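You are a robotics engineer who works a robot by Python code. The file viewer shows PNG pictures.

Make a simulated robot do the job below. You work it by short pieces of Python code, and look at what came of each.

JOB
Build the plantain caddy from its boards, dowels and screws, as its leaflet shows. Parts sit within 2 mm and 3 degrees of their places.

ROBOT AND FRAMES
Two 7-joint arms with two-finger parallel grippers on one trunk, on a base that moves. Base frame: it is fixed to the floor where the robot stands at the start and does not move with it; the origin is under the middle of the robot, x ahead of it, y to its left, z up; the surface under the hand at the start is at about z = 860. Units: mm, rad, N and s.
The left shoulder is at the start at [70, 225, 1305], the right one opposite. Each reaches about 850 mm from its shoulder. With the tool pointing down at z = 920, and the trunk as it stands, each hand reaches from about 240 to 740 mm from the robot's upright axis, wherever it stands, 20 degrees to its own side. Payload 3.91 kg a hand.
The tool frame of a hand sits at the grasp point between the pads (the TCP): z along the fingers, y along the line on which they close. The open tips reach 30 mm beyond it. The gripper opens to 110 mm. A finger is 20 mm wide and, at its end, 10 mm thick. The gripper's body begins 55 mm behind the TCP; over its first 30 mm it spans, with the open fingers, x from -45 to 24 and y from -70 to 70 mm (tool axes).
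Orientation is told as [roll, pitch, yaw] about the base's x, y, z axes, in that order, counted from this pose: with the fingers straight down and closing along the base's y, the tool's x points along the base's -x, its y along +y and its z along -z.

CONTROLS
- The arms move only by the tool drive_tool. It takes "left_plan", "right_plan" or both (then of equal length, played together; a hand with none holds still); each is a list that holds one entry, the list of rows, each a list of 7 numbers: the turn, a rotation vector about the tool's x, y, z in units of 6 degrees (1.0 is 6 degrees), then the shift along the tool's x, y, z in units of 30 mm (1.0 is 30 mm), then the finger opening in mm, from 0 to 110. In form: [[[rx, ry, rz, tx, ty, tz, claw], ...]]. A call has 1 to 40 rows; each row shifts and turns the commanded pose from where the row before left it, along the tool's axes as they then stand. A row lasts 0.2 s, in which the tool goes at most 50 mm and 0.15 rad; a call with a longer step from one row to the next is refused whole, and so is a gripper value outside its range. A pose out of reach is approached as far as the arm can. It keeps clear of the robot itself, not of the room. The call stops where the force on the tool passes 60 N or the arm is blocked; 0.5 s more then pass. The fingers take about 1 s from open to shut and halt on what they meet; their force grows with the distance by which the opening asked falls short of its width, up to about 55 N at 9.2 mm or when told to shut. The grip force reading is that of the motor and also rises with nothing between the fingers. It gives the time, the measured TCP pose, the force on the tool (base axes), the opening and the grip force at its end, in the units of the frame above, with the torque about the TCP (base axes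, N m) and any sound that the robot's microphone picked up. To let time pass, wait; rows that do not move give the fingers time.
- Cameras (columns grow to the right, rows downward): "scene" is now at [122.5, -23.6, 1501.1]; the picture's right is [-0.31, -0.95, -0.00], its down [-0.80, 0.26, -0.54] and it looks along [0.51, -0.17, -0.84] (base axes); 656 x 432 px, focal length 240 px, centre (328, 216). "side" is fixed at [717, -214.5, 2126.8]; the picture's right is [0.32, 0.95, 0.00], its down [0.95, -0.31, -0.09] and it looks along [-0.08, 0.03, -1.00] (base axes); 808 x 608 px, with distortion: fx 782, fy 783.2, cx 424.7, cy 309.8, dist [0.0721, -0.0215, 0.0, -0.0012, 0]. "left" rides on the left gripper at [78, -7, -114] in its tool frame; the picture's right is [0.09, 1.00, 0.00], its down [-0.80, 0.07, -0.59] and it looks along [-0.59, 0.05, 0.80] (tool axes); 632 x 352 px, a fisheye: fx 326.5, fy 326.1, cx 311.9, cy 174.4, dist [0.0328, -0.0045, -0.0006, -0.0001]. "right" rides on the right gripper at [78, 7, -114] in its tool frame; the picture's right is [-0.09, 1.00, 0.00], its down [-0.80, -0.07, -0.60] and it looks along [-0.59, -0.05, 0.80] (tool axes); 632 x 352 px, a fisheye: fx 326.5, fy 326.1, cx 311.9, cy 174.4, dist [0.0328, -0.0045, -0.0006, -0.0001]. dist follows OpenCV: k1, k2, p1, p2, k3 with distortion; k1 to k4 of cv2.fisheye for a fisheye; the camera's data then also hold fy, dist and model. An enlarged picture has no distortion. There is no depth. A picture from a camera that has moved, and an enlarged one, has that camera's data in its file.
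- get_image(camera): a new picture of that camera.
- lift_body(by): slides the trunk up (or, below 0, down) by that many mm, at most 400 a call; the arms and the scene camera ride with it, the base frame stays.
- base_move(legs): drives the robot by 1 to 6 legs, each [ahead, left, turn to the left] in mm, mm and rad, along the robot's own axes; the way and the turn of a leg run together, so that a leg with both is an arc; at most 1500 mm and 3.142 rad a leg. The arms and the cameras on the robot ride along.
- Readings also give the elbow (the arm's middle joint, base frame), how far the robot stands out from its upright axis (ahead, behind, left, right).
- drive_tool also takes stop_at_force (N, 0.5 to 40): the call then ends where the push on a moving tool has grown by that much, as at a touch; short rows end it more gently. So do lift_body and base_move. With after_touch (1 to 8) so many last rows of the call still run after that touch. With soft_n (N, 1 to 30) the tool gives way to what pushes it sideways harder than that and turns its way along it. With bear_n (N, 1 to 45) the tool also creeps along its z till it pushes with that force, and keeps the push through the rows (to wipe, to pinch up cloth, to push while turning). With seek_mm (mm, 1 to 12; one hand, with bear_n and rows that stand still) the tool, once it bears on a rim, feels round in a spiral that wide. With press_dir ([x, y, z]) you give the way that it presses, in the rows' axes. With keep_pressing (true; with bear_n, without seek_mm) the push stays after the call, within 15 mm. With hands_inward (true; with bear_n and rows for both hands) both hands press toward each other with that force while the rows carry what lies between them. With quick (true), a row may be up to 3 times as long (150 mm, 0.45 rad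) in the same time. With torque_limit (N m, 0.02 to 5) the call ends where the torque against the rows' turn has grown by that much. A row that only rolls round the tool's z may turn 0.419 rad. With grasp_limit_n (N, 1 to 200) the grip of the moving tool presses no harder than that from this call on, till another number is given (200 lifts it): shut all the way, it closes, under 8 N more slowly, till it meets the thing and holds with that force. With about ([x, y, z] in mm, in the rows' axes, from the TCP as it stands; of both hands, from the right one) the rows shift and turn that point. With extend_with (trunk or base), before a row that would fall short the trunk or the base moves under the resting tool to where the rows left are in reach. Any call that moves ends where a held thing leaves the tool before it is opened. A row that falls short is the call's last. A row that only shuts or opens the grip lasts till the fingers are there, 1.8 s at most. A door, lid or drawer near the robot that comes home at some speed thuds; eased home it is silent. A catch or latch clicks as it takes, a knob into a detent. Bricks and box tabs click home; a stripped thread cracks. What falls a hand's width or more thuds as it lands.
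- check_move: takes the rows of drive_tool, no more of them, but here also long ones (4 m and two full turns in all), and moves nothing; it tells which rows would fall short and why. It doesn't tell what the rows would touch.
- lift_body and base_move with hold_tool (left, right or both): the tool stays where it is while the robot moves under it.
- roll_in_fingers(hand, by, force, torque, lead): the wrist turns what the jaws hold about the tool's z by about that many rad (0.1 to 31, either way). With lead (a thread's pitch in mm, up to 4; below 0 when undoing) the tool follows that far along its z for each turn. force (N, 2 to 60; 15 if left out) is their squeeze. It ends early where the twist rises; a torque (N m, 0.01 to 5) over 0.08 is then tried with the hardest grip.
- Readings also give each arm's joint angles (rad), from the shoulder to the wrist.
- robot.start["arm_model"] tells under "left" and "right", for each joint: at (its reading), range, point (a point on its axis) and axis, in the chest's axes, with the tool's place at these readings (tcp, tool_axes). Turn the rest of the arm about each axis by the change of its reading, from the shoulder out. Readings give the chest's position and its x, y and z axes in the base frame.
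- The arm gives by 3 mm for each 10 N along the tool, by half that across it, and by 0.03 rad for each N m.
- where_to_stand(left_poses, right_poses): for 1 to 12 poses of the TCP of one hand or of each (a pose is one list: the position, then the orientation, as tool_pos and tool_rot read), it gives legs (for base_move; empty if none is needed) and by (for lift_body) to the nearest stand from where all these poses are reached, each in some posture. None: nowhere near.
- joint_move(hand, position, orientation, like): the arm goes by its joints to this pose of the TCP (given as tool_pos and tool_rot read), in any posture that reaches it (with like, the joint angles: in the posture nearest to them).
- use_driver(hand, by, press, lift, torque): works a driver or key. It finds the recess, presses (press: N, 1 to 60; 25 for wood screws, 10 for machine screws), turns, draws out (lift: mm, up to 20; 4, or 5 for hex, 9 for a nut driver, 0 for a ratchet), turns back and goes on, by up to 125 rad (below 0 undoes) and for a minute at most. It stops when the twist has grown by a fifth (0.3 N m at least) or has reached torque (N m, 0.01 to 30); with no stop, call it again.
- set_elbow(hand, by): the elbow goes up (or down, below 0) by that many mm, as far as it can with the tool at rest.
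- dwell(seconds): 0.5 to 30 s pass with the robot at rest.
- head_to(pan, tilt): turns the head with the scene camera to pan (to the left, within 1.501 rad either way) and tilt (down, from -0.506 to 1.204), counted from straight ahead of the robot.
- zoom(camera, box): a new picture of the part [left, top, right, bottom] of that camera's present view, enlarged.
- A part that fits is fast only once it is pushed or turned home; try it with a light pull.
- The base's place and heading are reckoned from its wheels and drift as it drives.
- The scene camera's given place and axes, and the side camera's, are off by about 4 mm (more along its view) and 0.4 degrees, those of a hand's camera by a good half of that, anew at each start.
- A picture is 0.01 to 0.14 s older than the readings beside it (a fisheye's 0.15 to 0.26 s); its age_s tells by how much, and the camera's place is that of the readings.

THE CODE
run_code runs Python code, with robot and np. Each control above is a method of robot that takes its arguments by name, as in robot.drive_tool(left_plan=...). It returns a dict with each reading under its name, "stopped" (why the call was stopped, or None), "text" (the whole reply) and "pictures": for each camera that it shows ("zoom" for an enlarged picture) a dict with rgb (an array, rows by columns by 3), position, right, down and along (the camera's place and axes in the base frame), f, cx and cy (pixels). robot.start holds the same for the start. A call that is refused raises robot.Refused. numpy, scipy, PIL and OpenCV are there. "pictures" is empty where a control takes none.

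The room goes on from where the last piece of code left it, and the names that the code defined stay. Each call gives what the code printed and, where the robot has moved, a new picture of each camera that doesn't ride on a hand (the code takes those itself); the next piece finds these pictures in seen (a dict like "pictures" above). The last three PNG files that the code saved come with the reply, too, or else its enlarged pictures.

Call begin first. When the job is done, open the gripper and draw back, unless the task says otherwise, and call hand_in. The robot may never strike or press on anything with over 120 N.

Request:
begin()

```text
The code runs in /workdir/runs/start0.
clock: 0.0
left_tool_pos: [508.7, 50.2, 1143.0]
left_tool_rot: [0.001, 0.002, 0.001]
left_force: [-0.1, 0.2, -0.1]
left_moment: [0.01, 0.0, -0.02]
left_gripper_width: 110.2
left_grasp_force: 0.2
left_joint angles: [2.004, 0.283, -1.843, 1.494, -1.461, 0.424, 2.747]
left_elbow: [337.0, 290.5, 1421.8]
right_tool_pos: [356.7, -314.2, 1198.3]
right_tool_rot: [0.001, 0.001, 0.0]
right_force: [-0.3, 0.8, -0.2]
right_moment: [0.0, 0.02, -0.02]
right_gripper_width: 109.9
right_grasp_force: 0.1
right_joint angles: [-0.087, 2.147, 0.433, 2.234, -1.417, 0.634, 2.44]
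right_elbow: [101.2, -471.7, 1474.5]
trunk travel left (down, up): [-800.0, 140.0]
robot x, y, heading: [-2.6, 0.8, 0.004]
stands out: [558.0, 265.0, 360.0, 555.0]
chest position: [5.2, -1.9, 1305.8]
chest axes: [[1.0, 0.0, -0.0037], [0.0, 1.0, 0.0013], [0.0037, -0.0013, 1.0]]
head pan, tilt: [-0.314, 1.0]
at 0 s; pictures: scene, side
```

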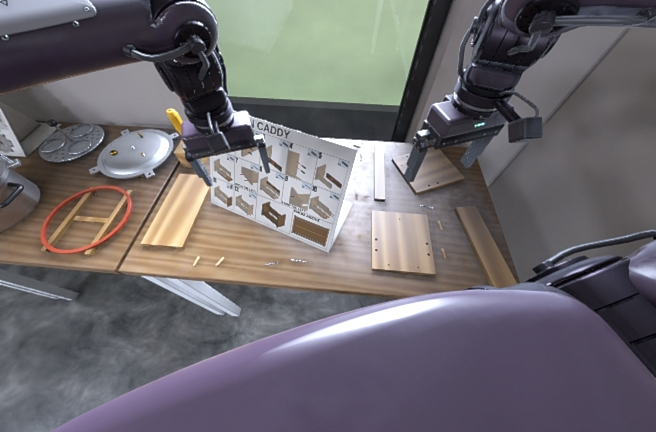

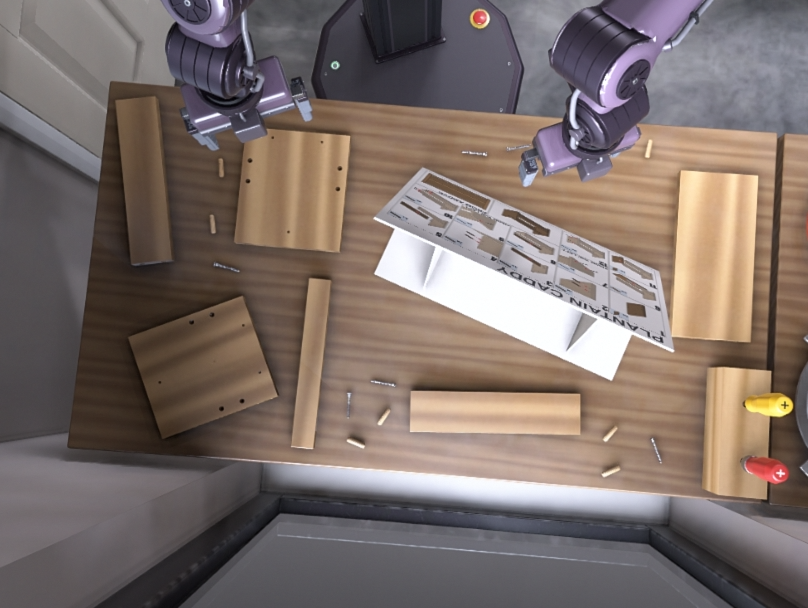

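```python
from PIL import Image
print(robot.start.keys())
print(robot.start['arm_model'])
r=robot.zoom(camera='scene',box=[200,105,375,260])
print(r['text'])
Image.fromarray(r['pictures']['zoom']['rgb']).save('z1.png')
r=robot.get_image(camera='left'); Image.fromarray(r['pictures']['left']['rgb']).save('l.png')
print({k:v for k,v in r['pictures']['left'].items() if k!='rgb'})
r=robot.get_image(camera='right'); Image.fromarray(r['pictures']['right']['rgb']).save('r.png')
```

```text
dict_keys(['stopped', 'text', 'clock', 'left_tool_pos', 'left_tool_rot', 'left_force', 'left_moment', 'left_gripper_width', 'left_grasp_force', 'left_joint angles', 'left_elbow', 'right_tool_pos', 'right_tool_rot', 'right_force', 'right_moment', 'right_gripper_width', 'right_grasp_force', 'right_joint angles', 'right_elbow', 'trunk travel left (down, up)', 'robot x, y, heading', 'stands out', 'chest position', 'chest axes', 'head pan, tilt', 'pictures', 'arm_model'])
{'left': {'at': [2.00434, 0.28239, -1.84237, 1.49313, -1.46102, 0.42342, 2.74802], 'range': [[-1.15192, 2.96706], [-0.40143, 2.56563], [-2.56563, 2.56563], [0.03491, 2.51327], [-1.46608, 1.46608], [-2.00713, 2.00713], [-3.00197, 3.00197]], 'point': [[65.2, 156.7, 0.2], [65.2, 226.7, 0.1], [143.5, 251.8, 36.7], [333.3, 291.9, 119.5], [470.7, 42.1, 100.3], [499.6, 53.9, 32.1], [499.9, 53.8, -22.9]], 'axis': [[0.0, -1.0, 0.0013], [-0.4234, 0.0012, 0.9059], [-0.8701, -0.2792, -0.4063], [0.3401, 0.2565, -0.9047], [-0.8398, -0.3501, -0.415], [-0.3834, 0.9236, -0.0033], [-0.0054, 0.0013, 1.0]], 'slides': [False, False, False, False, False, False, False], 'tcp': [500.6, 53.6, -157.9], 'tool_axes': [[-1.0, 0.0002, -0.0054], [0.0002, 1.0, -0.0013], [0.0054, -0.0013, -1.0]]}, 'right': {'at': [-0.08779, 2.14675, 0.43267, 2.23472, -1.41773, 0.63373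, 2.44032], 'range': [[-1.15192, 2.96706], [-0.40143, 2.56563], [-2.56563, 2.56563], [0.03491, 2.51327], [-1.46608, 1.46608], [-2.00713, 2.00713], [-3.00197, 3.00197]], 'point': [[65.2, -153.3, 0.6], [65.2, -223.3, 0.7], [69.3, -298.8, 49.7], [97.6, -470.2, 169.3], [311.5, -282.0, 147.2], [345.8, -310.8, 87.1], [346.1, -310.9, 32.1]], 'axis': [[0.0, -1.0, 0.0013], [-0.9965, 0.0001, 0.0841], [0.0458, -0.838, 0.5437], [-0.3539, 0.4954, 0.7933], [0.6117, -0.519, 0.597], [0.6453, 0.7639, 0.0029], [0.0065, -0.0017, -1.0]], 'slides': [False, False, False, False, False, False, False], 'tcp': [347.0, -311.1, -102.9], 'tool_axes': [[-1.0, 0.0002, -0.0065], [0.0002, 1.0, -0.0017], [0.0065, -0.0017, -1.0]]}}
2.79 times; it has an f, cx and cy of its own
{'position': array([ 431.7,   43.7, 1255.9]), 'right': array([-0.0877,  0.9961,  0.0021]), 'down': array([0.8028, 0.0695, 0.5923]), 'along': array([ 0.5898,  0.0537, -0.8057]), 'f': 326.5, 'cx': 311.9, 'cy': 174.4, 'fy': 326.1, 'dist': array([ 0.0328, -0.0045, -0.0006, -0.0001]), 'model': 'fisheye', 'age_s': 0.159}
at 0 s; pictures: z1.png, l.png, r.png
```

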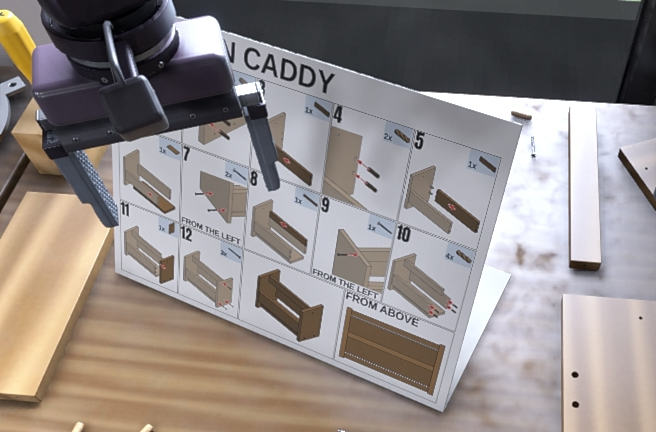

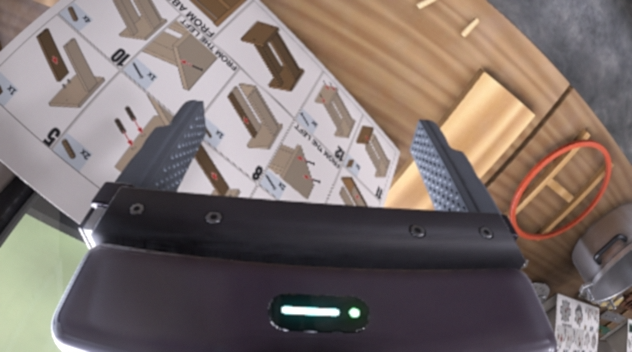

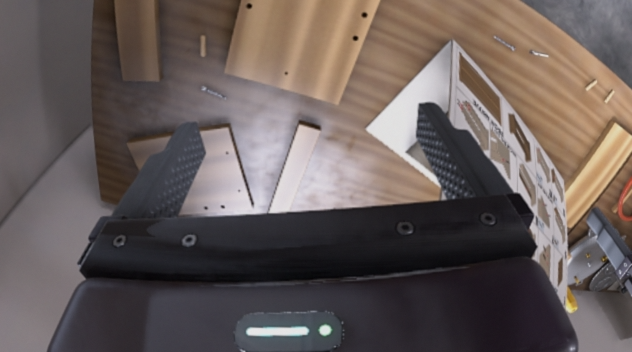

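```python
import cv2, time
from scipy.spatial.transform import Rotation as Ro
np.set_printoptions(precision=2,suppress=True,linewidth=160)
R0=np.diag([-1.,1,-1])
S=dict(robot.start)
def upd(r):
    for k,v in r.items():
        if k not in('pictures',): S[k]=v
    return r
def rpy2R(a): return Ro.from_euler('xyz',a).as_matrix()@R0
def R2rpy(R): return Ro.from_matrix(R@R0.T).as_euler('xyz')
def pose(h): return np.array(S[h+'_tool_pos'],float), rpy2R(S[h+'_tool_rot'])
claw={'left':110,'right':110}
def mkrows(p0,Ra,p1,Rb,c,step=40,rstep=0.13,n=None):
    d=np.array(p1,float)-p0
    rv=Ro.from_matrix(Ra.T@Rb).as_rotvec()
    if n is None: n=max(1,int(np.ceil(max(np.linalg.norm(d)/step,np.linalg.norm(rv)/rstep))))
    rows=[];R=Ra.copy()
    for i in range(n):
        t=R.T@(d/n)
        rows.append([*(rv/n/np.deg2rad(6)),*(t/30),c])
        R=R@Ro.from_rotvec(rv/n).as_matrix()
    return [[float(x) for x in r] for r in rows]
def st(h):
    return f"{h[0]} p={np.array(S[h+'_tool_pos'])} rpy={np.round(np.rad2deg(S[h+'_tool_rot']),1)} F={np.array(S[h+'_force'])} M={np.array(S[h+'_moment'])} w={S[h+'_gripper_width']} g={S[h+'_grasp_force']} t={S['clock']} stop={S['stopped']}"
def drive(h,rows,**kw):
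    return upd(robot.drive_tool(**{h+'_plan':[rows]},**kw))
def sv(a,n):
    Image.fromarray(np.ascontiguousarray(a)).save(n)
p,R=pose('left')
rows=mkrows(p,R,[420,300,1250],R,110)
print(robot.check_move(left_plan=[rows])['text'])
r=drive('left',rows); print(r['text'])
r=robot.zoom(camera='scene',box=[200,105,375,260])
sv(r['pictures']['zoom']['rgb'],'z1.png')
```

```text
every row is in reach
clock: 2.1
left_tool_pos: [419.3, 301.5, 1249.4]
left_tool_rot: [-0.004, 0.001, 0.0]
left_force: [0.3, -0.7, 0.2]
left_moment: [-0.01, 0.04, 0.02]
left_gripper_width: 110.2
left_grasp_force: 0.0
left_joint angles: [2.829, 0.815, -2.51, 1.925, -1.466, 0.733, 2.327]
left_elbow: [152.0, 436.4, 1504.7]
right_tool_pos: [354.2, -312.3, 1198.8]
right_tool_rot: [0.001, 0.001, 0.0]
right_force: [-0.7, 0.3, -0.3]
right_moment: [0.0, 0.01, -0.01]
right_gripper_width: 109.9
right_grasp_force: 0.2
right_joint angles: [-0.094, 2.149, 0.433, 2.231, -1.414, 0.632, 2.44]
right_elbow: [103.5, -472.8, 1473.6]
left joints allow a turn about the tool's z of: [5.236, -0.524]
trunk travel left (down, up): [-800.0, 140.0]
robot x, y, heading: [-2.6, 0.8, 0.004]
stands out: [471.0, 265.0, 517.0, 552.0]
chest position: [2.2, 0.3, 1304.3]
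chest axes: [[1.0, 0.0, -0.002], [0.0, 1.0, -0.0003], [0.002, 0.0003, 1.0]]
head pan, tilt: [-0.314, 1.0]
at 2 s; pictures: scene, side, z1.png
```

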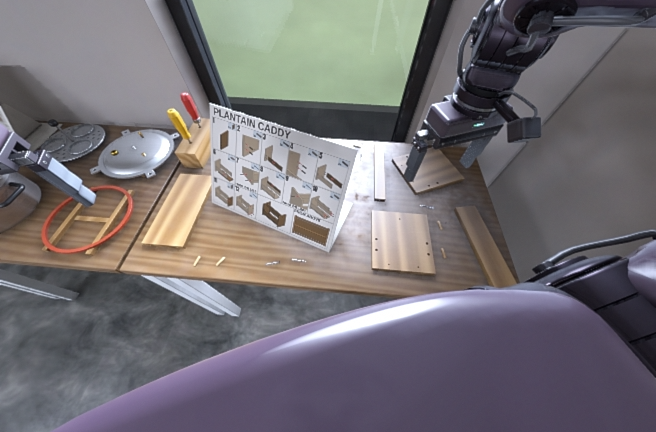

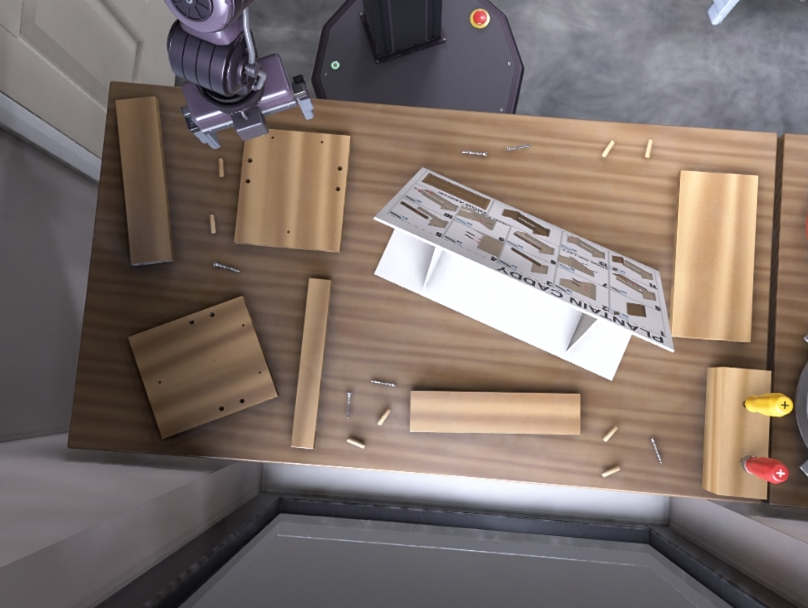

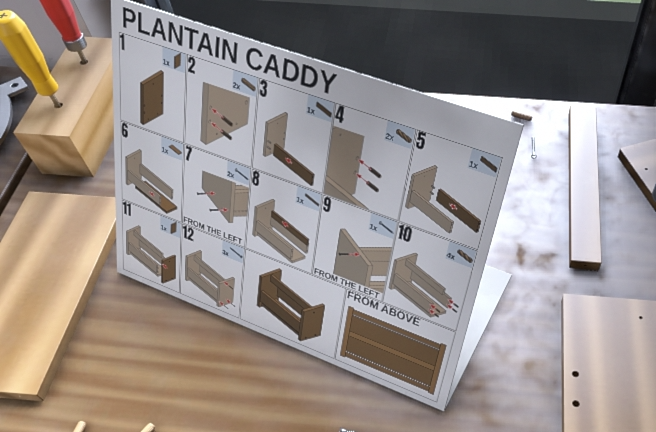

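```python
def camR(c): return np.array([c['right'],c['down'],c['along']],float).T
def ray(c,uv):
    uv=np.array(uv,float).reshape(-1,1,2)
    K=np.array([[c['f'],0,c['cx']],[0,c.get('fy',c['f']),c['cy']],[0,0,1]])
    if c.get('model')=='fisheye': n=cv2.fisheye.undistortPoints(uv,K,np.array(c['dist']))
    elif 'dist' in c: n=cv2.undistortPoints(uv,K,np.array(c['dist']))
    else: n=cv2.undistortPoints(uv,K,np.zeros(5))
    n=n.reshape(-1,2); d=np.c_[n,np.ones(len(n))]@camR(c).T
    return d/np.linalg.norm(d,axis=1,keepdims=True)
def onz(c,uv,z):
    d=ray(c,uv);p=np.array(c['position'],float)
    return np.squeeze(p+d*((z-p[2])/d[:,2])[:,None])
def onplane(c,uv,p0,n):
    d=ray(c,uv);p=np.array(c['position'],float)
    return np.squeeze(p+d*(np.dot(np.array(p0)-p,n)/(d@np.array(n)))[:,None])
def proj(c,P):
    P=np.array(P,float).reshape(-1,3)
    q=(P-np.array(c['position']))@np.linalg.inv(camR(c)).T
    x=q[:,0]/q[:,2];y=q[:,1]/q[:,2]
    if c.get('model')=='fisheye':
        r=np.hypot(q[:,0],q[:,1])+1e-12;th=np.arctan2(r,q[:,2]);k=c['dist']
        td=th*(1+k[0]*th**2+k[1]*th**4+k[2]*th**6+k[3]*th**8)
        x=q[:,0]/r*td;y=q[:,1]/r*td
    elif 'dist' in c:
        k1,k2,p1,p2,k3=c['dist'];r2=x*x+y*y;f=1+k1*r2+k2*r2**2+k3*r2**3
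        x,y=x*f+2*p1*x*y+p2*(r2+2*x*x),y*f+p1*(r2+2*y*y)+2*p2*x*y
    return np.squeeze(np.c_[c['f']*x+c['cx'],c.get('fy',c['f'])*y+c['cy']])
def tri(cs,uvs):
    A=np.zeros((3,3));b=np.zeros(3);L=[]
    for c,uv in zip(cs,uvs):
        d=ray(c,uv)[0];M=np.eye(3)-np.outer(d,d);A+=M;b+=M@np.array(c['position']);L.append((M,np.array(c['position'])))
    P=np.linalg.solve(A,b)
    return P,np.array([np.linalg.norm(M@(P-p)) for M,p in L])
def img(cam): return robot.get_image(camera=cam)['pictures'][cam]
def zoom(cam,box): return robot.zoom(camera=cam,box=[float(x) for x in box])['pictures']['zoom']
def planeview(c,o,ex,ey,W,H,s):
    # o origin of picture (top-left), ex,ey unit vectors, W,H in mm, s px per mm
    u,v=np.meshgrid(np.arange(int(W*s))/s,np.arange(int(H*s))/s)
    P=np.array(o)+u[...,None]*np.array(ex)+v[...,None]*np.array(ey)
    uv=proj(c,P.reshape(-1,3)).reshape(*u.shape,2).astype(np.float32)
    out=cv2.remap(c['rgb'],uv[...,0],uv[...,1],cv2.INTER_CUBIC)
    m=(uv[...,0]>=1)&(uv[...,1]>=1)&(uv[...,0]<c['rgb'].shape[1]-2)&(uv[...,1]<c['rgb'].shape[0]-2)
    return out,m
sc=seen['scene'];sd=seen['side']
z=r['pictures']['zoom']
cs=[]
for a,b in [((110,-2),(674,351)),((519,122),(374,218)),((443,410),(422,168))]:
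    P,e=tri([z,sd],[a,b]);print(P,e);cs.append(P)
TL,TR,BR=cs
ex=(TR-TL)/np.linalg.norm(TR-TL);ey=(BR-TR);ey-=ex*(ey@ex);Hh=np.linalg.norm(ey);ey/=Hh;W=np.linalg.norm(TR-TL)
print(W,Hh,ex,ey)
LEAF=(TL,ex,ey,W,Hh)
acc=None
for bx in [(200,95),(270,110),(200,160),(270,170)]:
    zz=zoom('scene',[bx[0],bx[1],bx[0]+109,bx[1]+72+10])
    o,m=planeview(zz,TL,ex,ey,W,Hh,3.5)
    if acc is None: acc=o*0
    acc[m]=o[m]
sv(acc,'leaf.png')
```

```text
[ 784.41   96.7  1123.49] [1.15 1.15]
[ 500.81 -211.73 1126.59] [0.08 0.08]
[ 390.12 -111.06  865.27] [0.57 0.57]
419.0049418728965 301.1144053080027 [-0.68 -0.74  0.01] [-0.37  0.33 -0.87]
at 2 s; pictures: leaf.png
```

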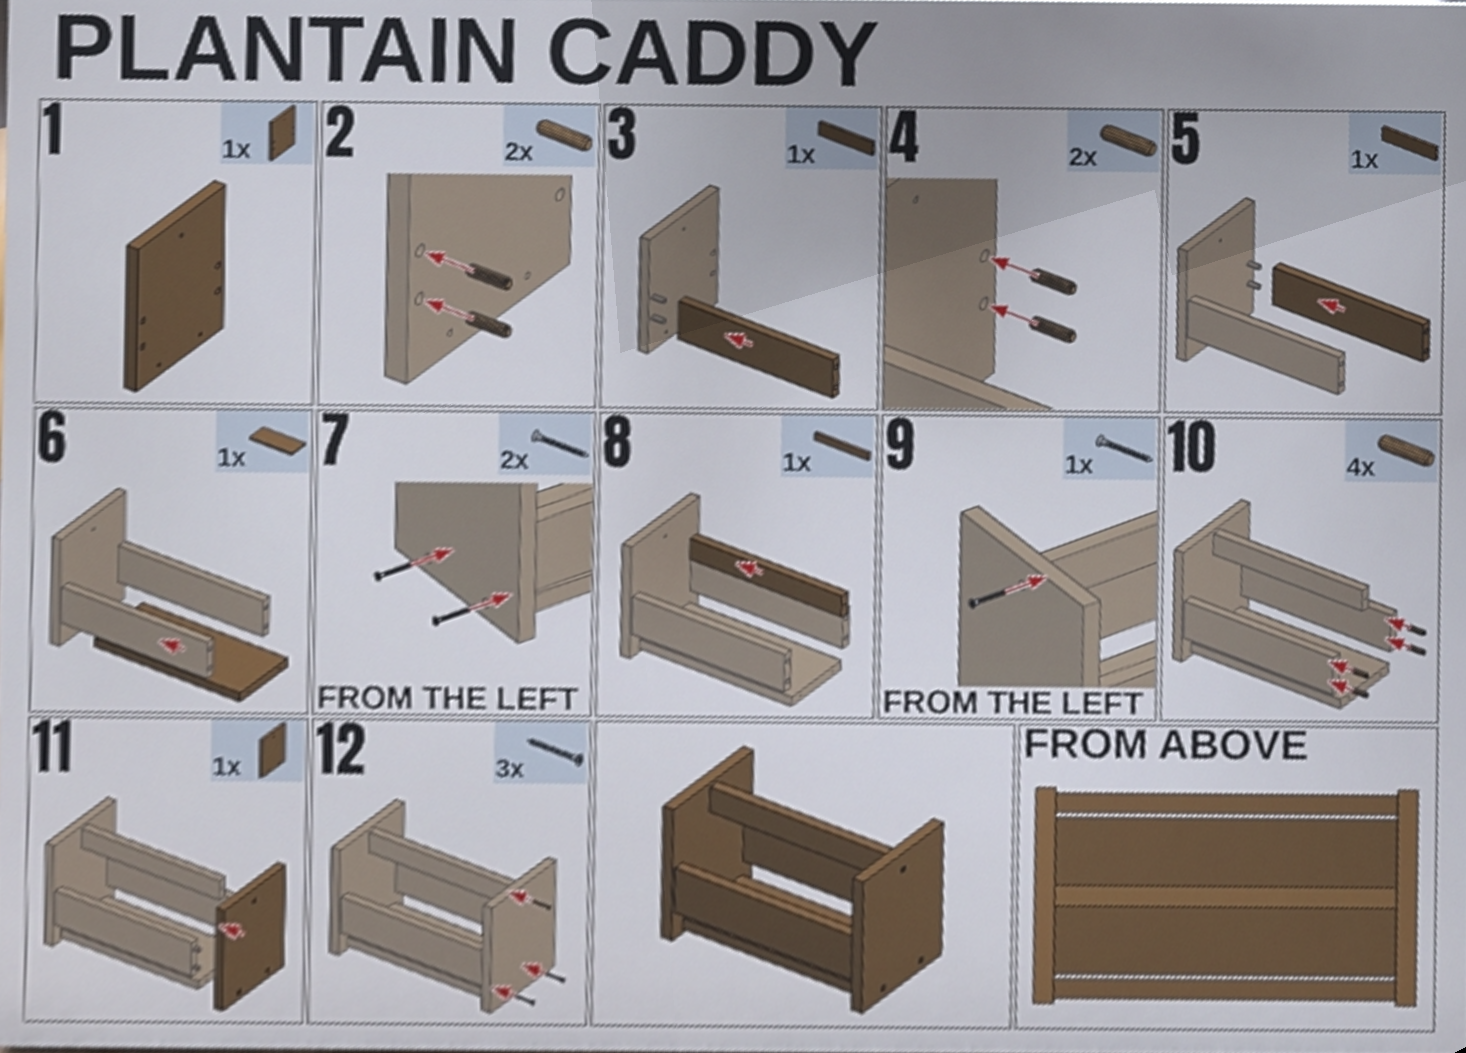

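```python
def mosaic(cam,x0,x1,y0,y1,z,s,tile=260):
    # top view: up=+x, left=+y
    c0=img(cam)
    out=np.zeros((int((x1-x0)*s),int((y1-y0)*s),3),np.uint8)
    for xa in np.arange(x1,x0,-tile):
        for ya in np.arange(y1,y0,-tile):
            xb=max(xa-tile,x0);yb=max(ya-tile,y0)
            uv=proj(c0,[[xa,ya,z],[xa,yb,z],[xb,ya,z],[xb,yb,z]])
            lo=np.maximum(uv.min(0)-3,0);hi=np.minimum(uv.max(0)+3,[c0['rgb'].shape[1],c0['rgb'].shape[0]])
            zz=zoom(cam,[*lo,*hi])
            o,m=planeview(zz,[xa,ya,z],[0,-1,0],[-1,0,0],ya-yb,xa-xb,s)
            i=int((x1-xa)*s);j=int((y1-ya)*s)
            sub=out[i:i+o.shape[0],j:j+o.shape[1]];sub[:]=(o*m[...,None])[:sub.shape[0],:sub.shape[1]]
    return out
def grid(im,x1,y1,s,step=50,col=(0,255,0)):
    im=np.ascontiguousarray(im).copy();H,W=im.shape[:2]
    for x in np.arange(np.floor(x1/step)*step,x1-H/s,-step):
        v=int(round((x1-x)*s));cv2.line(im,(0,v),(8,v),col,1);cv2.putText(im,str(int(x)),(10,v+4),0,0.4,col,1)
        for y in np.arange(np.floor(y1/step)*step,y1-W/s,-step):
            u=int(round((y1-y)*s));cv2.drawMarker(im,(u,v),col,cv2.MARKER_CROSS,5,1)
    for y in np.arange(np.floor(y1/step)*step,y1-W/s,-step):
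        u=int(round((y1-y)*s));cv2.putText(im,str(int(y)),(u-12,12),0,0.4,col,1)
    return im
m=mosaic('side',100,1140,-720,580,860,1.2)
sv(grid(m,1140,580,1.2,100),'top.png')
```

```text
at 2 s; pictures: top.png
```

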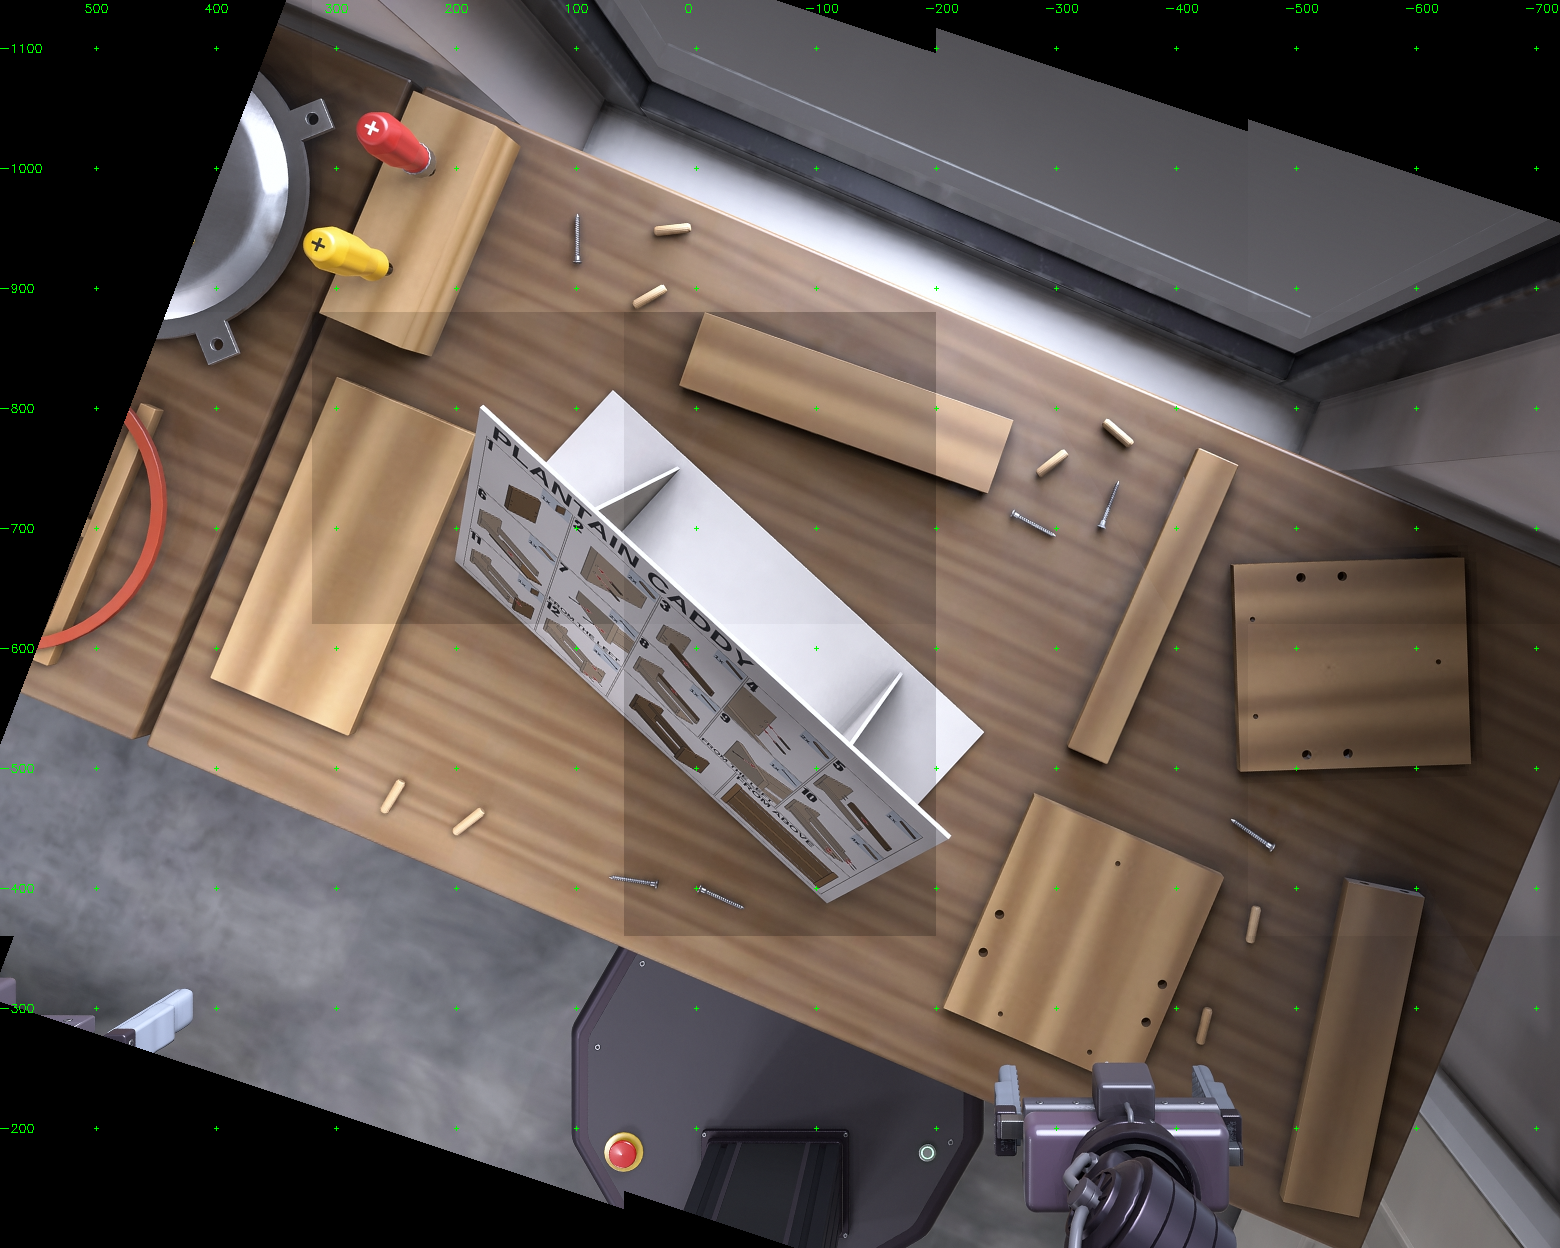

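```python
ims=[];HP=[]
for pan,tilt in [(-1.4,0.5),(-0.7,0.2),(0.3,0.3),(1.3,0.6)]:
    r=upd(robot.head_to(pan=pan,tilt=tilt)); c=img('scene');HP.append(c); ims.append(c['rgb'])
sv(np.vstack([np.hstack(ims[:2]),np.hstack(ims[2:])]),'room.png')
r=upd(robot.head_to(pan=-0.4,tilt=0.9))
```

```text
at 11 s; pictures: scene, side, room.png
```

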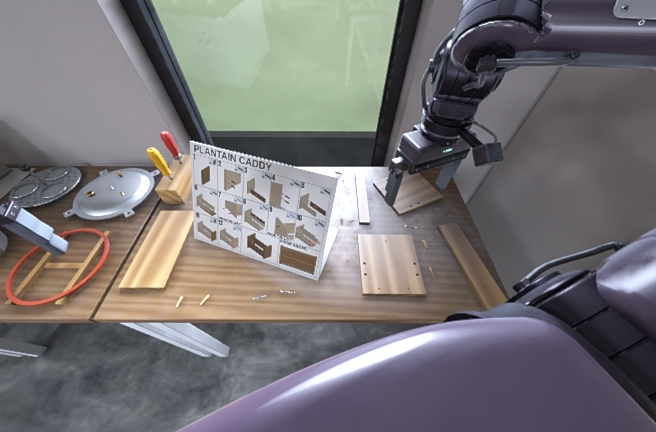

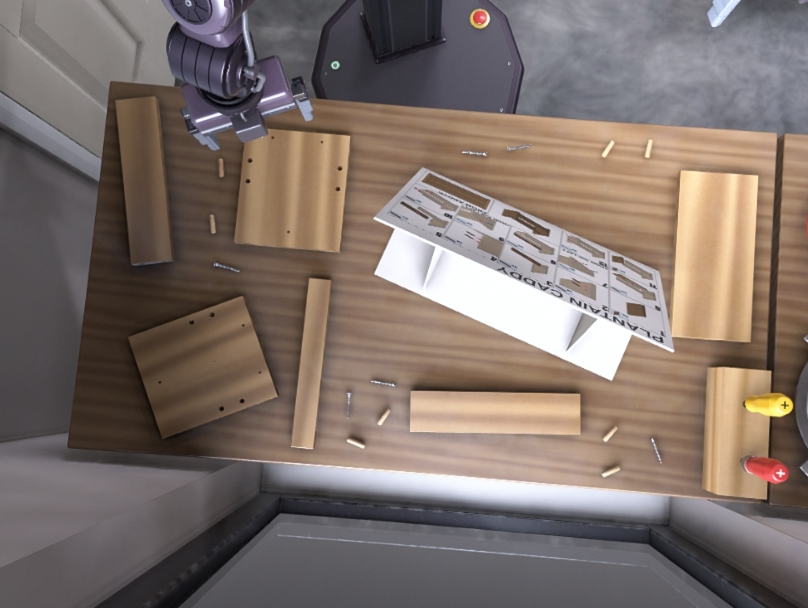

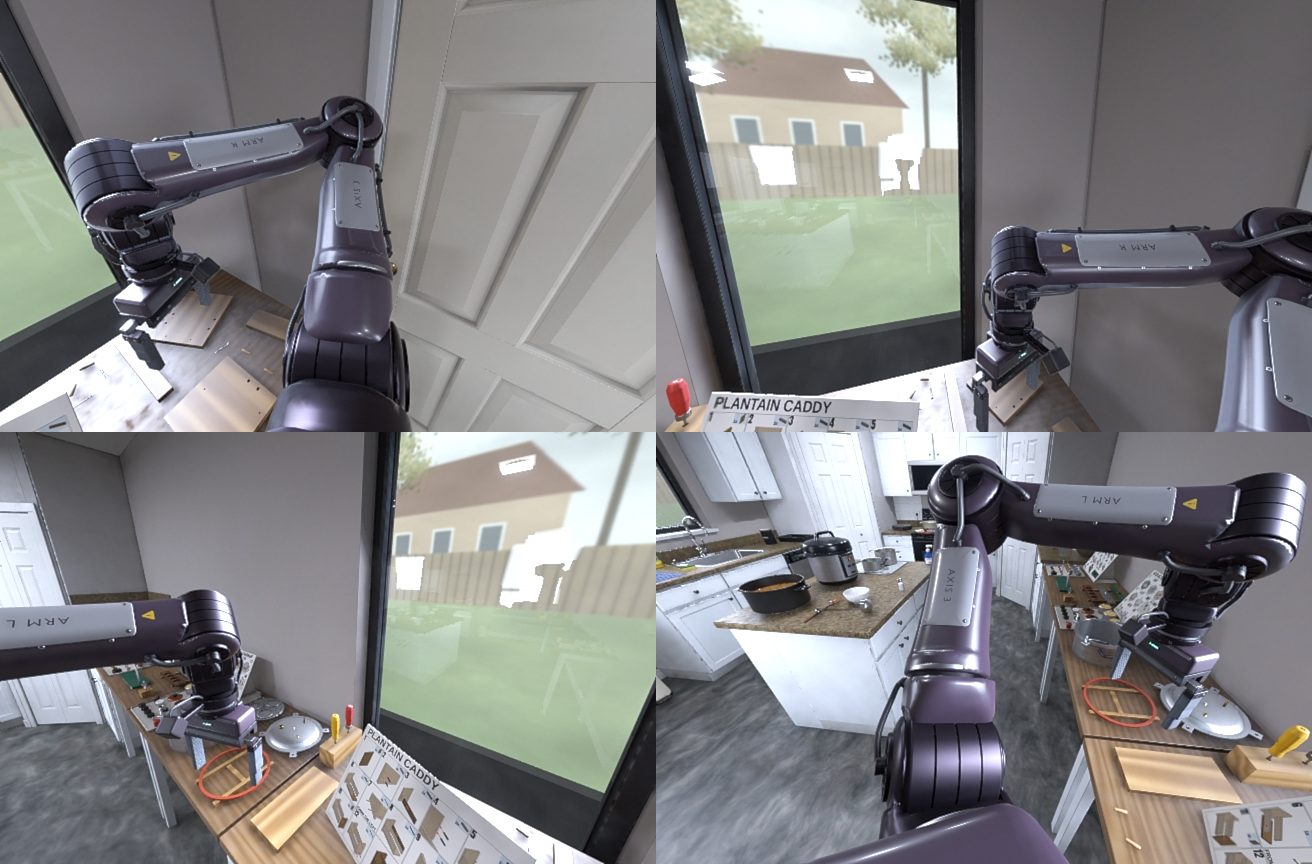

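```python
TH=np.deg2rad(-22.5)
RT=Ro.from_euler('z',TH).as_matrix()   # table axes in base
def toT(P): return np.array(P,float)@RT
def frT(P): return np.array(P,float)@RT.T
sd=seen['side']
print('table corners',toT(onz(sd,[(111,82),(68,447),(777,133),(768,503)],860)))
print('floor edge',toT(onz(sd,[(160,0),(178,80)],0)))
c=HP[0]
# door frame edge and wall corner directions
for uv in [(215,20),(258,280),(370,20),(400,20),(395,268)]:
    d=toT(ray(c,uv)[0]);print(uv,toT(c['position']),d/np.hypot(d[0],d[1]))
c=seen['scene']
for uv in [(555,70),(470,205)]:
    d=toT(ray(c,uv)[0]);print(uv,toT(c['position']),d/np.hypot(d[0],d[1]))
for uv in [(0,0),(100,180),(0,97),(0,130),(95,205)]:
    d=toT(ray(sd,uv)[0]);print(uv,toT(sd['position']),d/abs(d[2]))
print(S['text'])
sv(zoom('side',[0,0,300,226])['rgb'],'z1.png')
```

```text
table corners [[ 298.23 -471.31  860.  ]
 [ 891.25 -476.52  860.  ]
 [ 304.84  621.78  860.  ]
 [ 898.99  627.54  860.  ]]
floor edge [[-246.43 -730.85    0.  ]
 [ -25.83 -662.48    0.  ]]
(215, 20) [  99.59  -57.25 1543.6 ] [ 0.79 -0.61  0.17]
(258, 280) [  99.59  -57.25 1543.6 ] [ 0.8  -0.6  -0.89]
(370, 20) [  99.59  -57.25 1543.6 ] [ 0.41 -0.91  0.18]
(400, 20) [  99.59  -57.25 1543.6 ] [ 0.33 -0.95  0.18]
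(395, 268) [  99.59  -57.25 1543.6 ] [ 0.21 -0.98 -0.81]
(555, 70) [ 126.6    19.97 1509.3 ] [ 0.75 -0.66 -0.28]
(470, 205) [ 126.6    19.97 1509.3 ] [ 0.74 -0.68 -0.86]
(0, 0) [ 744.51   76.21 2126.8 ] [-0.45 -0.58 -1.  ]
(100, 180) [ 744.51   76.21 2126.8 ] [-0.22 -0.43 -1.  ]
(0, 97) [ 744.51   76.21 2126.8 ] [-0.32 -0.57 -1.  ]
(0, 130) [ 744.51   76.21 2126.8 ] [-0.28 -0.56 -1.  ]
(95, 205) [ 744.51   76.21 2126.8 ] [-0.19 -0.44 -1.  ]
clock: 10.8
left_tool_pos: [419.6, 301.4, 1248.2]
left_tool_rot: [0.002, 0.003, 0.001]
left_force: [-0.4, -0.3, -0.1]
left_moment: [0.0, 0.02, 0.02]
left_gripper_width: 110.2
left_grasp_force: 0.1
left_joint angles: [2.826, 0.812, -2.508, 1.923, -1.466, 0.731, 2.328]
left_elbow: [151.2, 435.4, 1504.5]
right_tool_pos: [356.5, -312.6, 1198.5]
right_tool_rot: [0.003, 0.001, 0.0]
right_force: [-0.2, 0.3, -0.3]
right_moment: [0.02, -0.04, 0.02]
right_gripper_width: 109.9
right_grasp_force: 0.0
right_joint angles: [-0.094, 2.149, 0.431, 2.231, -1.414, 0.632, 2.438]
right_elbow: [103.5, -472.8, 1473.6]
trunk travel left (down, up): [-800.0, 140.0]
robot x, y, heading: [-2.6, 0.8, 0.004]
stands out: [473.0, 265.0, 516.0, 553.0]
chest position: [4.3, 0.5, 1305.6]
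chest axes: [[1.0, 0.0, -0.0029], [0.0, 1.0, 0.0002], [0.0029, -0.0002, 1.0]]
head pan, tilt: [-0.401, 0.901]
at 11 s; pictures: z1.png
```

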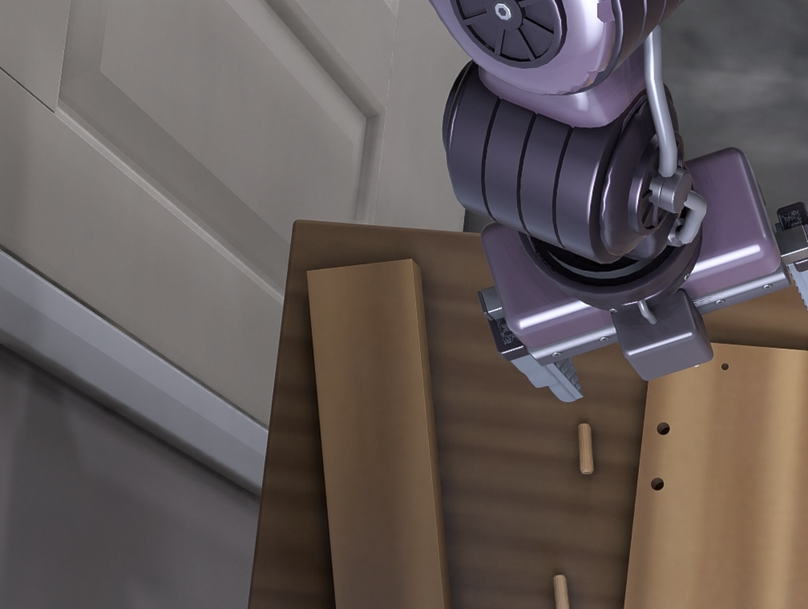

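```python
AM=robot.start['arm_model']
def rotm(a,t):
    K=np.array([[0,-a[2],a[1]],[a[2],0,-a[0]],[-a[1],a[0],0]])
    return np.eye(3)+np.sin(t)*K+(1-np.cos(t))*K@K
AMn={h:dict(at=np.array(AM[h]['at']),rg=np.array(AM[h]['range']),pt=np.array(AM[h]['point']),ax=np.array(AM[h]['axis'])/np.linalg.norm(AM[h]['axis'],axis=1,keepdims=True),tcp=np.array(AM[h]['tcp']),R=Ro.from_matrix(np.array(AM[h]['tool_axes']).T).as_matrix()) for h in AM}
def fkc(h,q):
    m=AMn[h];R=np.eye(3);t=np.zeros(3);pts=[];axs=[]
    for i in range(7):
        pts.append(R@m['pt'][i]+t);axs.append(R@m['ax'][i])
        Ri=rotm(m['ax'][i],q[i]-m['at'][i])
        t=t+R@(m['pt'][i]-Ri@m['pt'][i]);R=R@Ri
    return R@m['tcp']+t,R@m['R'],np.array(pts),np.array(axs)
def chest(): return np.array(S['chest position']),np.array(S['chest axes']).T
def fk(h,q,ch=None):
    cp,cR=ch or chest();p,R,pts,axs=fkc(h,q)
    return cR@p+cp,cR@R,pts@cR.T+cp,axs@cR.T
for h in ('left','right'):
    p,R,pts,_=fk(h,S[h+'_joint angles']);print(p,pose(h)[0],R2rpy(R),pts[3])
    p,R,pts,ax=fkc(h,np.zeros(7));print(p,R,pts,ax,sep='\n')
a=zoom('side',[700,360,808,500])['rgb']
b=zoom('scene',[130,120,210,215])['rgb']
print(a.shape,b.shape)
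sv(a,'z1.png');sv(b,'z2.png')
sv(zoom('side',[310,360,445,462])['rgb'],'z3.png')
```

```text
[ 416.11  303.61 1250.79] [ 419.6  301.4 1248.2] [-0. -0. -0.] [ 151.36  436.9  1504.83]
[  68.3   225.52 -849.91]
[[-1.  0.  0.]
 [ 0.  1. -0.]
 [-0. -0. -1.]]
[[  65.2   156.7     0.2 ]
 [  65.19  226.7     0.11]
 [  65.56  226.55  -89.89]
 [  86.32  226.34 -299.79]
 [  67.42  225.94 -584.9 ]
 [  67.6   225.79 -659.9 ]
 [  67.82  225.74 -714.9 ]]
[[ 0. -1.  0.]
 [ 1.  0.  0.]
 [-0.  0.  1.]
 [-0. -1.  0.]
 [ 1. -0.  0.]
 [-0. -1.  0.]
 [-0.  0.  1.]]
[ 351.91 -310.97 1200.36] [ 356.5 -312.6 1198.5] [-0. -0.  0.] [ 103.5  -469.37 1474.84]
[  68.26 -224.18 -849.38]
[[-1.  0.  0.]
 [ 0.  1. -0.]
 [-0. -0. -1.]]
[[  65.2  -153.3     0.6 ]
 [  65.2  -223.3     0.7 ]
 [  65.5  -223.42  -89.4 ]
 [  86.23 -223.63 -299.29]
 [  67.29 -223.99 -584.42]
 [  67.51 -224.03 -659.37]
 [  67.75 -224.05 -714.38]]
[[ 0. -1.  0.]
 [-1. -0. -0.]
 [ 0. -0. -1.]
 [-0. -1.  0.]
 [-1.  0. -0.]
 [-0. -1.  0.]
 [ 0. -0. -1.]]
(609, 808, 3) (432, 656, 3)
at 11 s; pictures: z1.png, z2.png, z3.png
```

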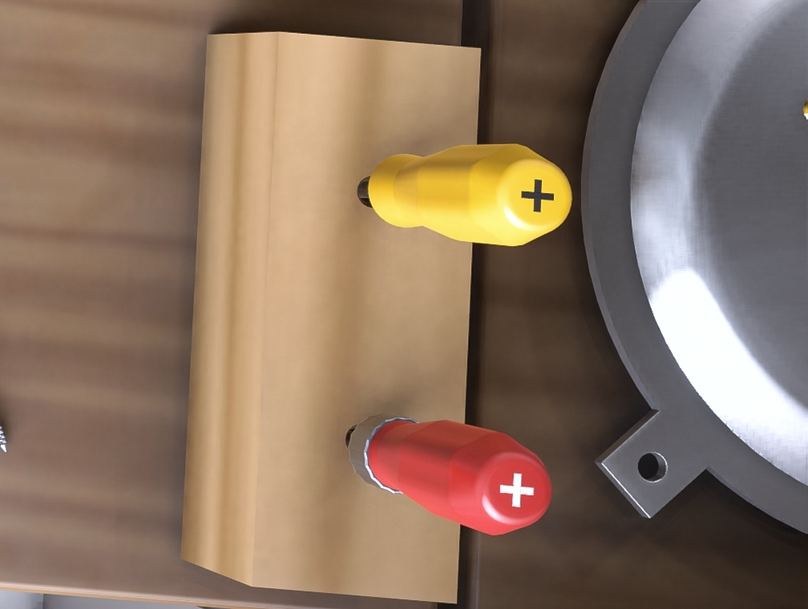

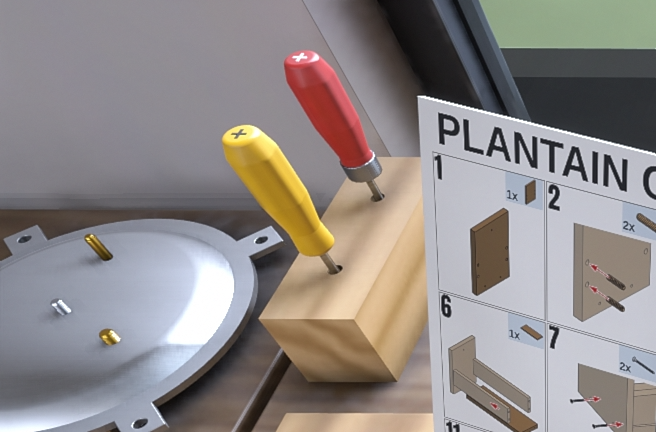

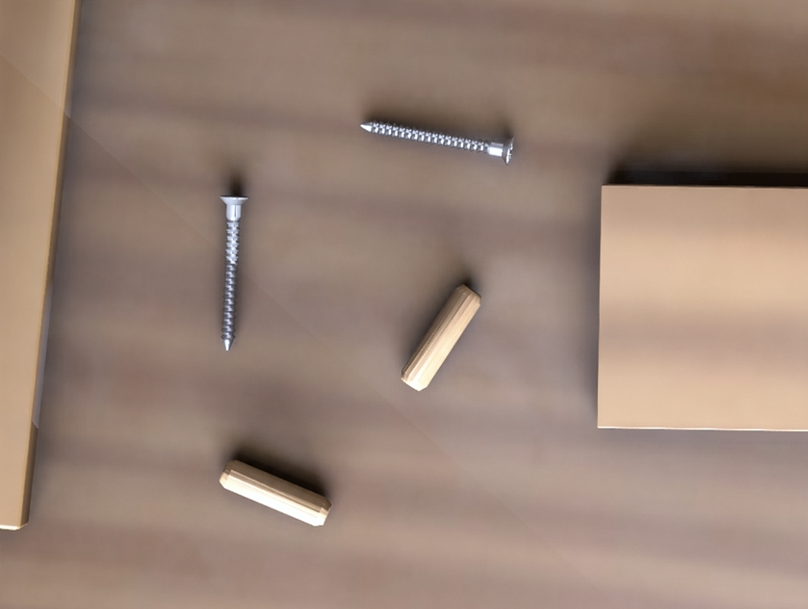

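```python
def Rz(a): return Ro.from_euler('z',a,degrees=True).as_matrix()
def Ry(a): return Ro.from_euler('y',a,degrees=True).as_matrix()
def Rx(a): return Ro.from_euler('x',a,degrees=True).as_matrix()
def unit(v): v=np.array(v,float);return v/np.linalg.norm(v)
def Rzx(z,x):
    z=unit(z);x=np.array(x,float);x=unit(x-z*(x@z));return np.array([x,np.cross(z,x),z]).T
def down(yaw=0,tilt=0): return Rz(yaw)@Ry(-tilt)@R0    # table frame; tilt>0: fingers point forward
TOFF=np.zeros(3)
def toT(P): return (np.array(P,float)-TOFF)@RT
def frT(P): return np.array(P,float)@RT.T+TOFF
def poseT(h):
    p,R=pose(h);return toT(p),RT.T@R
def chestT():
    cp,cR=chest();return toT(cp),RT.T@cR
def camT(c):
    c=dict(c);c['position']=toT(c['position'])
    for k in('right','down','along'): c[k]=np.array(c[k])@RT
    return c
def Q(h): return np.array(S[h+'_joint angles'])
def ik(h,p,R,q0,ch=None,it=60,null=0.0,marg=0.02):
    ch=ch or chestT();q=np.array(q0,float);rg=AMn[h]['rg'];mid=rg.mean(1);hw=(rg[:,1]-rg[:,0])/2
    for k in range(it):
        pc,Rc,pts,axs=fk(h,q,ch)
        e=np.r_[(p-pc)/300,Ro.from_matrix(R@Rc.T).as_rotvec()]
        ne=np.linalg.norm(e)
        if ne<1e-3 and (null==0 or k>it*0.6): break
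        if ne>0.4: e*=0.4/ne
        J=np.vstack([np.cross(axs,pc-pts).T/300,axs.T])
        free=np.ones(7)
        for _ in range(3):
            Jf=J*free;Jp=Jf.T@np.linalg.inv(Jf@Jf.T+1e-3*np.eye(6));dq=Jp@e
            if null and k<it*0.6: dq+=free*((np.eye(7)-Jp@Jf)@(-null*((q-mid)/hw)**7))
            bad=((q<=rg[:,0]+marg+1e-6)&(dq<0))|((q>=rg[:,1]-marg-1e-6)&(dq>0))
            if not bad.any(): break
            free[bad]=0
        q=np.clip(q+dq,rg[:,0]+marg,rg[:,1]-marg)
    pc,Rc,pts,axs=fk(h,q,ch)
    return q,np.linalg.norm(np.r_[(p-pc)/300,Ro.from_matrix(R@Rc.T).as_rotvec()])
def margin(h,q):
    rg=AMn[h]['rg'];return np.minimum(q-rg[:,0],rg[:,1]-q)
def spheres(h,q,ch=None,w=40):
    p,R,pts,_=fk(h,q,ch or chestT());L=[];N=[]
    for a,b,r,n,nm in[(pts[1],pts[3],70,5,'upper'),(pts[3],pts[4],58,6,'fore'),(pts[4],pts[5],55,2,'wrist'),(pts[5],pts[6],50,2,'wrist2')]:
        for s in np.linspace(0,1,n): L.append([*(a+(b-a)*s),r]);N.append(nm)
    for x,y,z,r,nm in[(0,-45,-85,32,'body'),(0,0,-85,35,'body'),(0,45,-85,32,'body'),(78,0,-122,28,'cam'),(-35,0,-80,20,'blk')]+[(0,s*(w/2+5),z,10,'fing') for s in(-1,1) for z in(20,0,-20,-40)]:
        L.append([*(p+R@np.array([x,y,z])),r]);N.append(nm)
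    return np.array(L),N
OBS={}
def addbox(name,c,half,R=np.eye(3)): OBS[name]=(np.array(c,float),np.array(half,float),np.array(R))
addbox('table',[600,600,840],[300,1080,20])
addbox('wall',[300,-730,1000],[1500,100,1500])
addbox('back',[1025,0,1000],[100,2000,1500])
TL,ex,ey,W,Hh=LEAF
addbox('leaf',toT(TL+ex*W/2+ey*Hh/2),[W/2,Hh/2+3,3],np.array([ex@RT,ey@RT,np.cross(ex,ey)@RT]).T)
exh=unit([*(ex@RT)[:2],0]);eyh=np.cross([0,0,1],exh)
addbox('leafrib',toT(TL+ex*W/2)*[1,1,0]+[0,0,940]-eyh*20,[160,60,80],np.array([exh,eyh,[0,0,1]]).T)
addbox('drivers',[780,560,960],[100,45,100])
def clear(h,q,ch=None,w=40,skip=()):
    L,N=spheres(h,q,ch,w);best=(1e9,)
    for k,(c,hf,R) in OBS.items():
        if k in skip: continue
        l=np.abs((L[:,:3]-c)@R)-hf
        d=np.linalg.norm(np.maximum(l,0),axis=1)+np.minimum(l.max(1),0)-L[:,3]
        if k=='table': d=np.where(np.array(N)=='fing',1e3,d)
        i=d.argmin()
        if d[i]<best[0]: best=(round(float(d[i])),k,N[i])
    return best
def simpath(h,p1,R1,q=None,ch=None,w=40,skip=(),null=0.02):
    ch=ch or chestT();q=Q(h) if q is None else q
    p0,Ra,_,_=fk(h,q,ch);rv=Ro.from_matrix(Ra.T@R1).as_rotvec()
    n=max(1,int(np.ceil(max(np.linalg.norm(p1-p0)/30,np.linalg.norm(rv)/0.12))));worst=(1e9,);em=0
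    for s in np.linspace(0,1,n+1)[1:]:
        q,e=ik(h,p0+(p1-p0)*s,Ra@Ro.from_rotvec(rv*s).as_matrix(),q,ch,it=14,null=null);em=max(em,e)
        c=clear(h,q,ch,w,skip)
        if c[0]<worst[0]: worst=c
    return q,round(em,3),worst
def st(h):
    p,R=poseT(h)
    return f"{h[0]} p={np.round(p,1)} z={np.round(R[:,2],3)} x={np.round(R[:,0],3)} F={np.round(np.array(S[h+'_force'])@RT,1)} M={np.round(np.array(S[h+'_moment'])@RT,2)} w={S[h+'_gripper_width']} g={S[h+'_grasp_force']} q={Q(h)} clr={clear(h,Q(h))} t={S['clock']} stop={S['stopped']}"
class Stop(Exception): pass
def go(h,p=None,R=None,c=None,step=40,rstep=0.13,minclr=10,skip=(),quiet=False,chk=True,**kw):
    p0,Ra=poseT(h);p=p0 if p is None else np.array(p,float);R=Ra if R is None else R
    if c is not None: claw[h]=c
    rows=mkrows(p0,Ra,p,R,claw[h],step,rstep)
    if chk:
        q,e,w=simpath(h,p,R,w=min(claw[h],110),skip=skip)
        if w[0]<minclr: raise Stop(f'clearance {w} err {e}')
        if len(rows)<=40:
            t=robot.check_move(**{h+'_plan':[rows]})['text']
            if 'every row is in reach' not in t: raise Stop(t)
    for i in range(0,len(rows),40):
        r=drive(h,rows[i:i+40],**kw)
        if r['stopped']: break
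    if not quiet: print(st(h))
    if r['stopped'] and 'stop_at_force' not in kw: raise Stop(r['stopped'])
    return r
print(st('left'));print(st('right'));print(chestT())
go('right',[440,-160,1010],down(0))
c=img('right');sv(c['rgb'],'r.png')
sv(zoom('right',[180,0,450,200])['rgb'],'z1.png')
```

```text
l p=[ 272.3  439.  1248.2] z=[-0.  0. -1.] x=[-0.92 -0.38  0.  ] F=[-0.3 -0.4 -0.1] M=[-0.01  0.02  0.02] w=110.2 g=0.1 q=[ 2.83  0.81 -2.51  1.92 -1.47  0.73  2.33] clr=(368, 'leafrib', 'fing') t=10.8 stop=None
r p=[ 449.  -152.4 1198.5] z=[-0.  0. -1.] x=[-0.92 -0.38  0.  ] F=[-0.3  0.2 -0.3] M=[ 0.03 -0.03  0.02] w=109.9 g=0.0 q=[-0.09  2.15  0.43  2.23 -1.41  0.63  2.44] clr=(163, 'leaf', 'fing') t=10.8 stop=None
(array([   3.78,    2.11, 1305.6 ]), array([[ 0.92, -0.38,  0.  ],
       [ 0.38,  0.92,  0.  ],
       [-0.  ,  0.  ,  1.  ]]))
r p=[ 438.5 -163.1 1009.7] z=[ 0.01 -0.01 -1.  ] x=[-1.    0.   -0.01] F=[-0.5 -0.1  0.2] M=[ 0.04  0.02 -0.03] w=109.9 g=0.1 q=[-0.52  2.08  0.2   2.29 -1.01  0.09  2.9 ] clr=(117, 'leaf', 'body') t=12.3 stop=None
at 12 s; pictures: scene, side, r.png, z1.png
```

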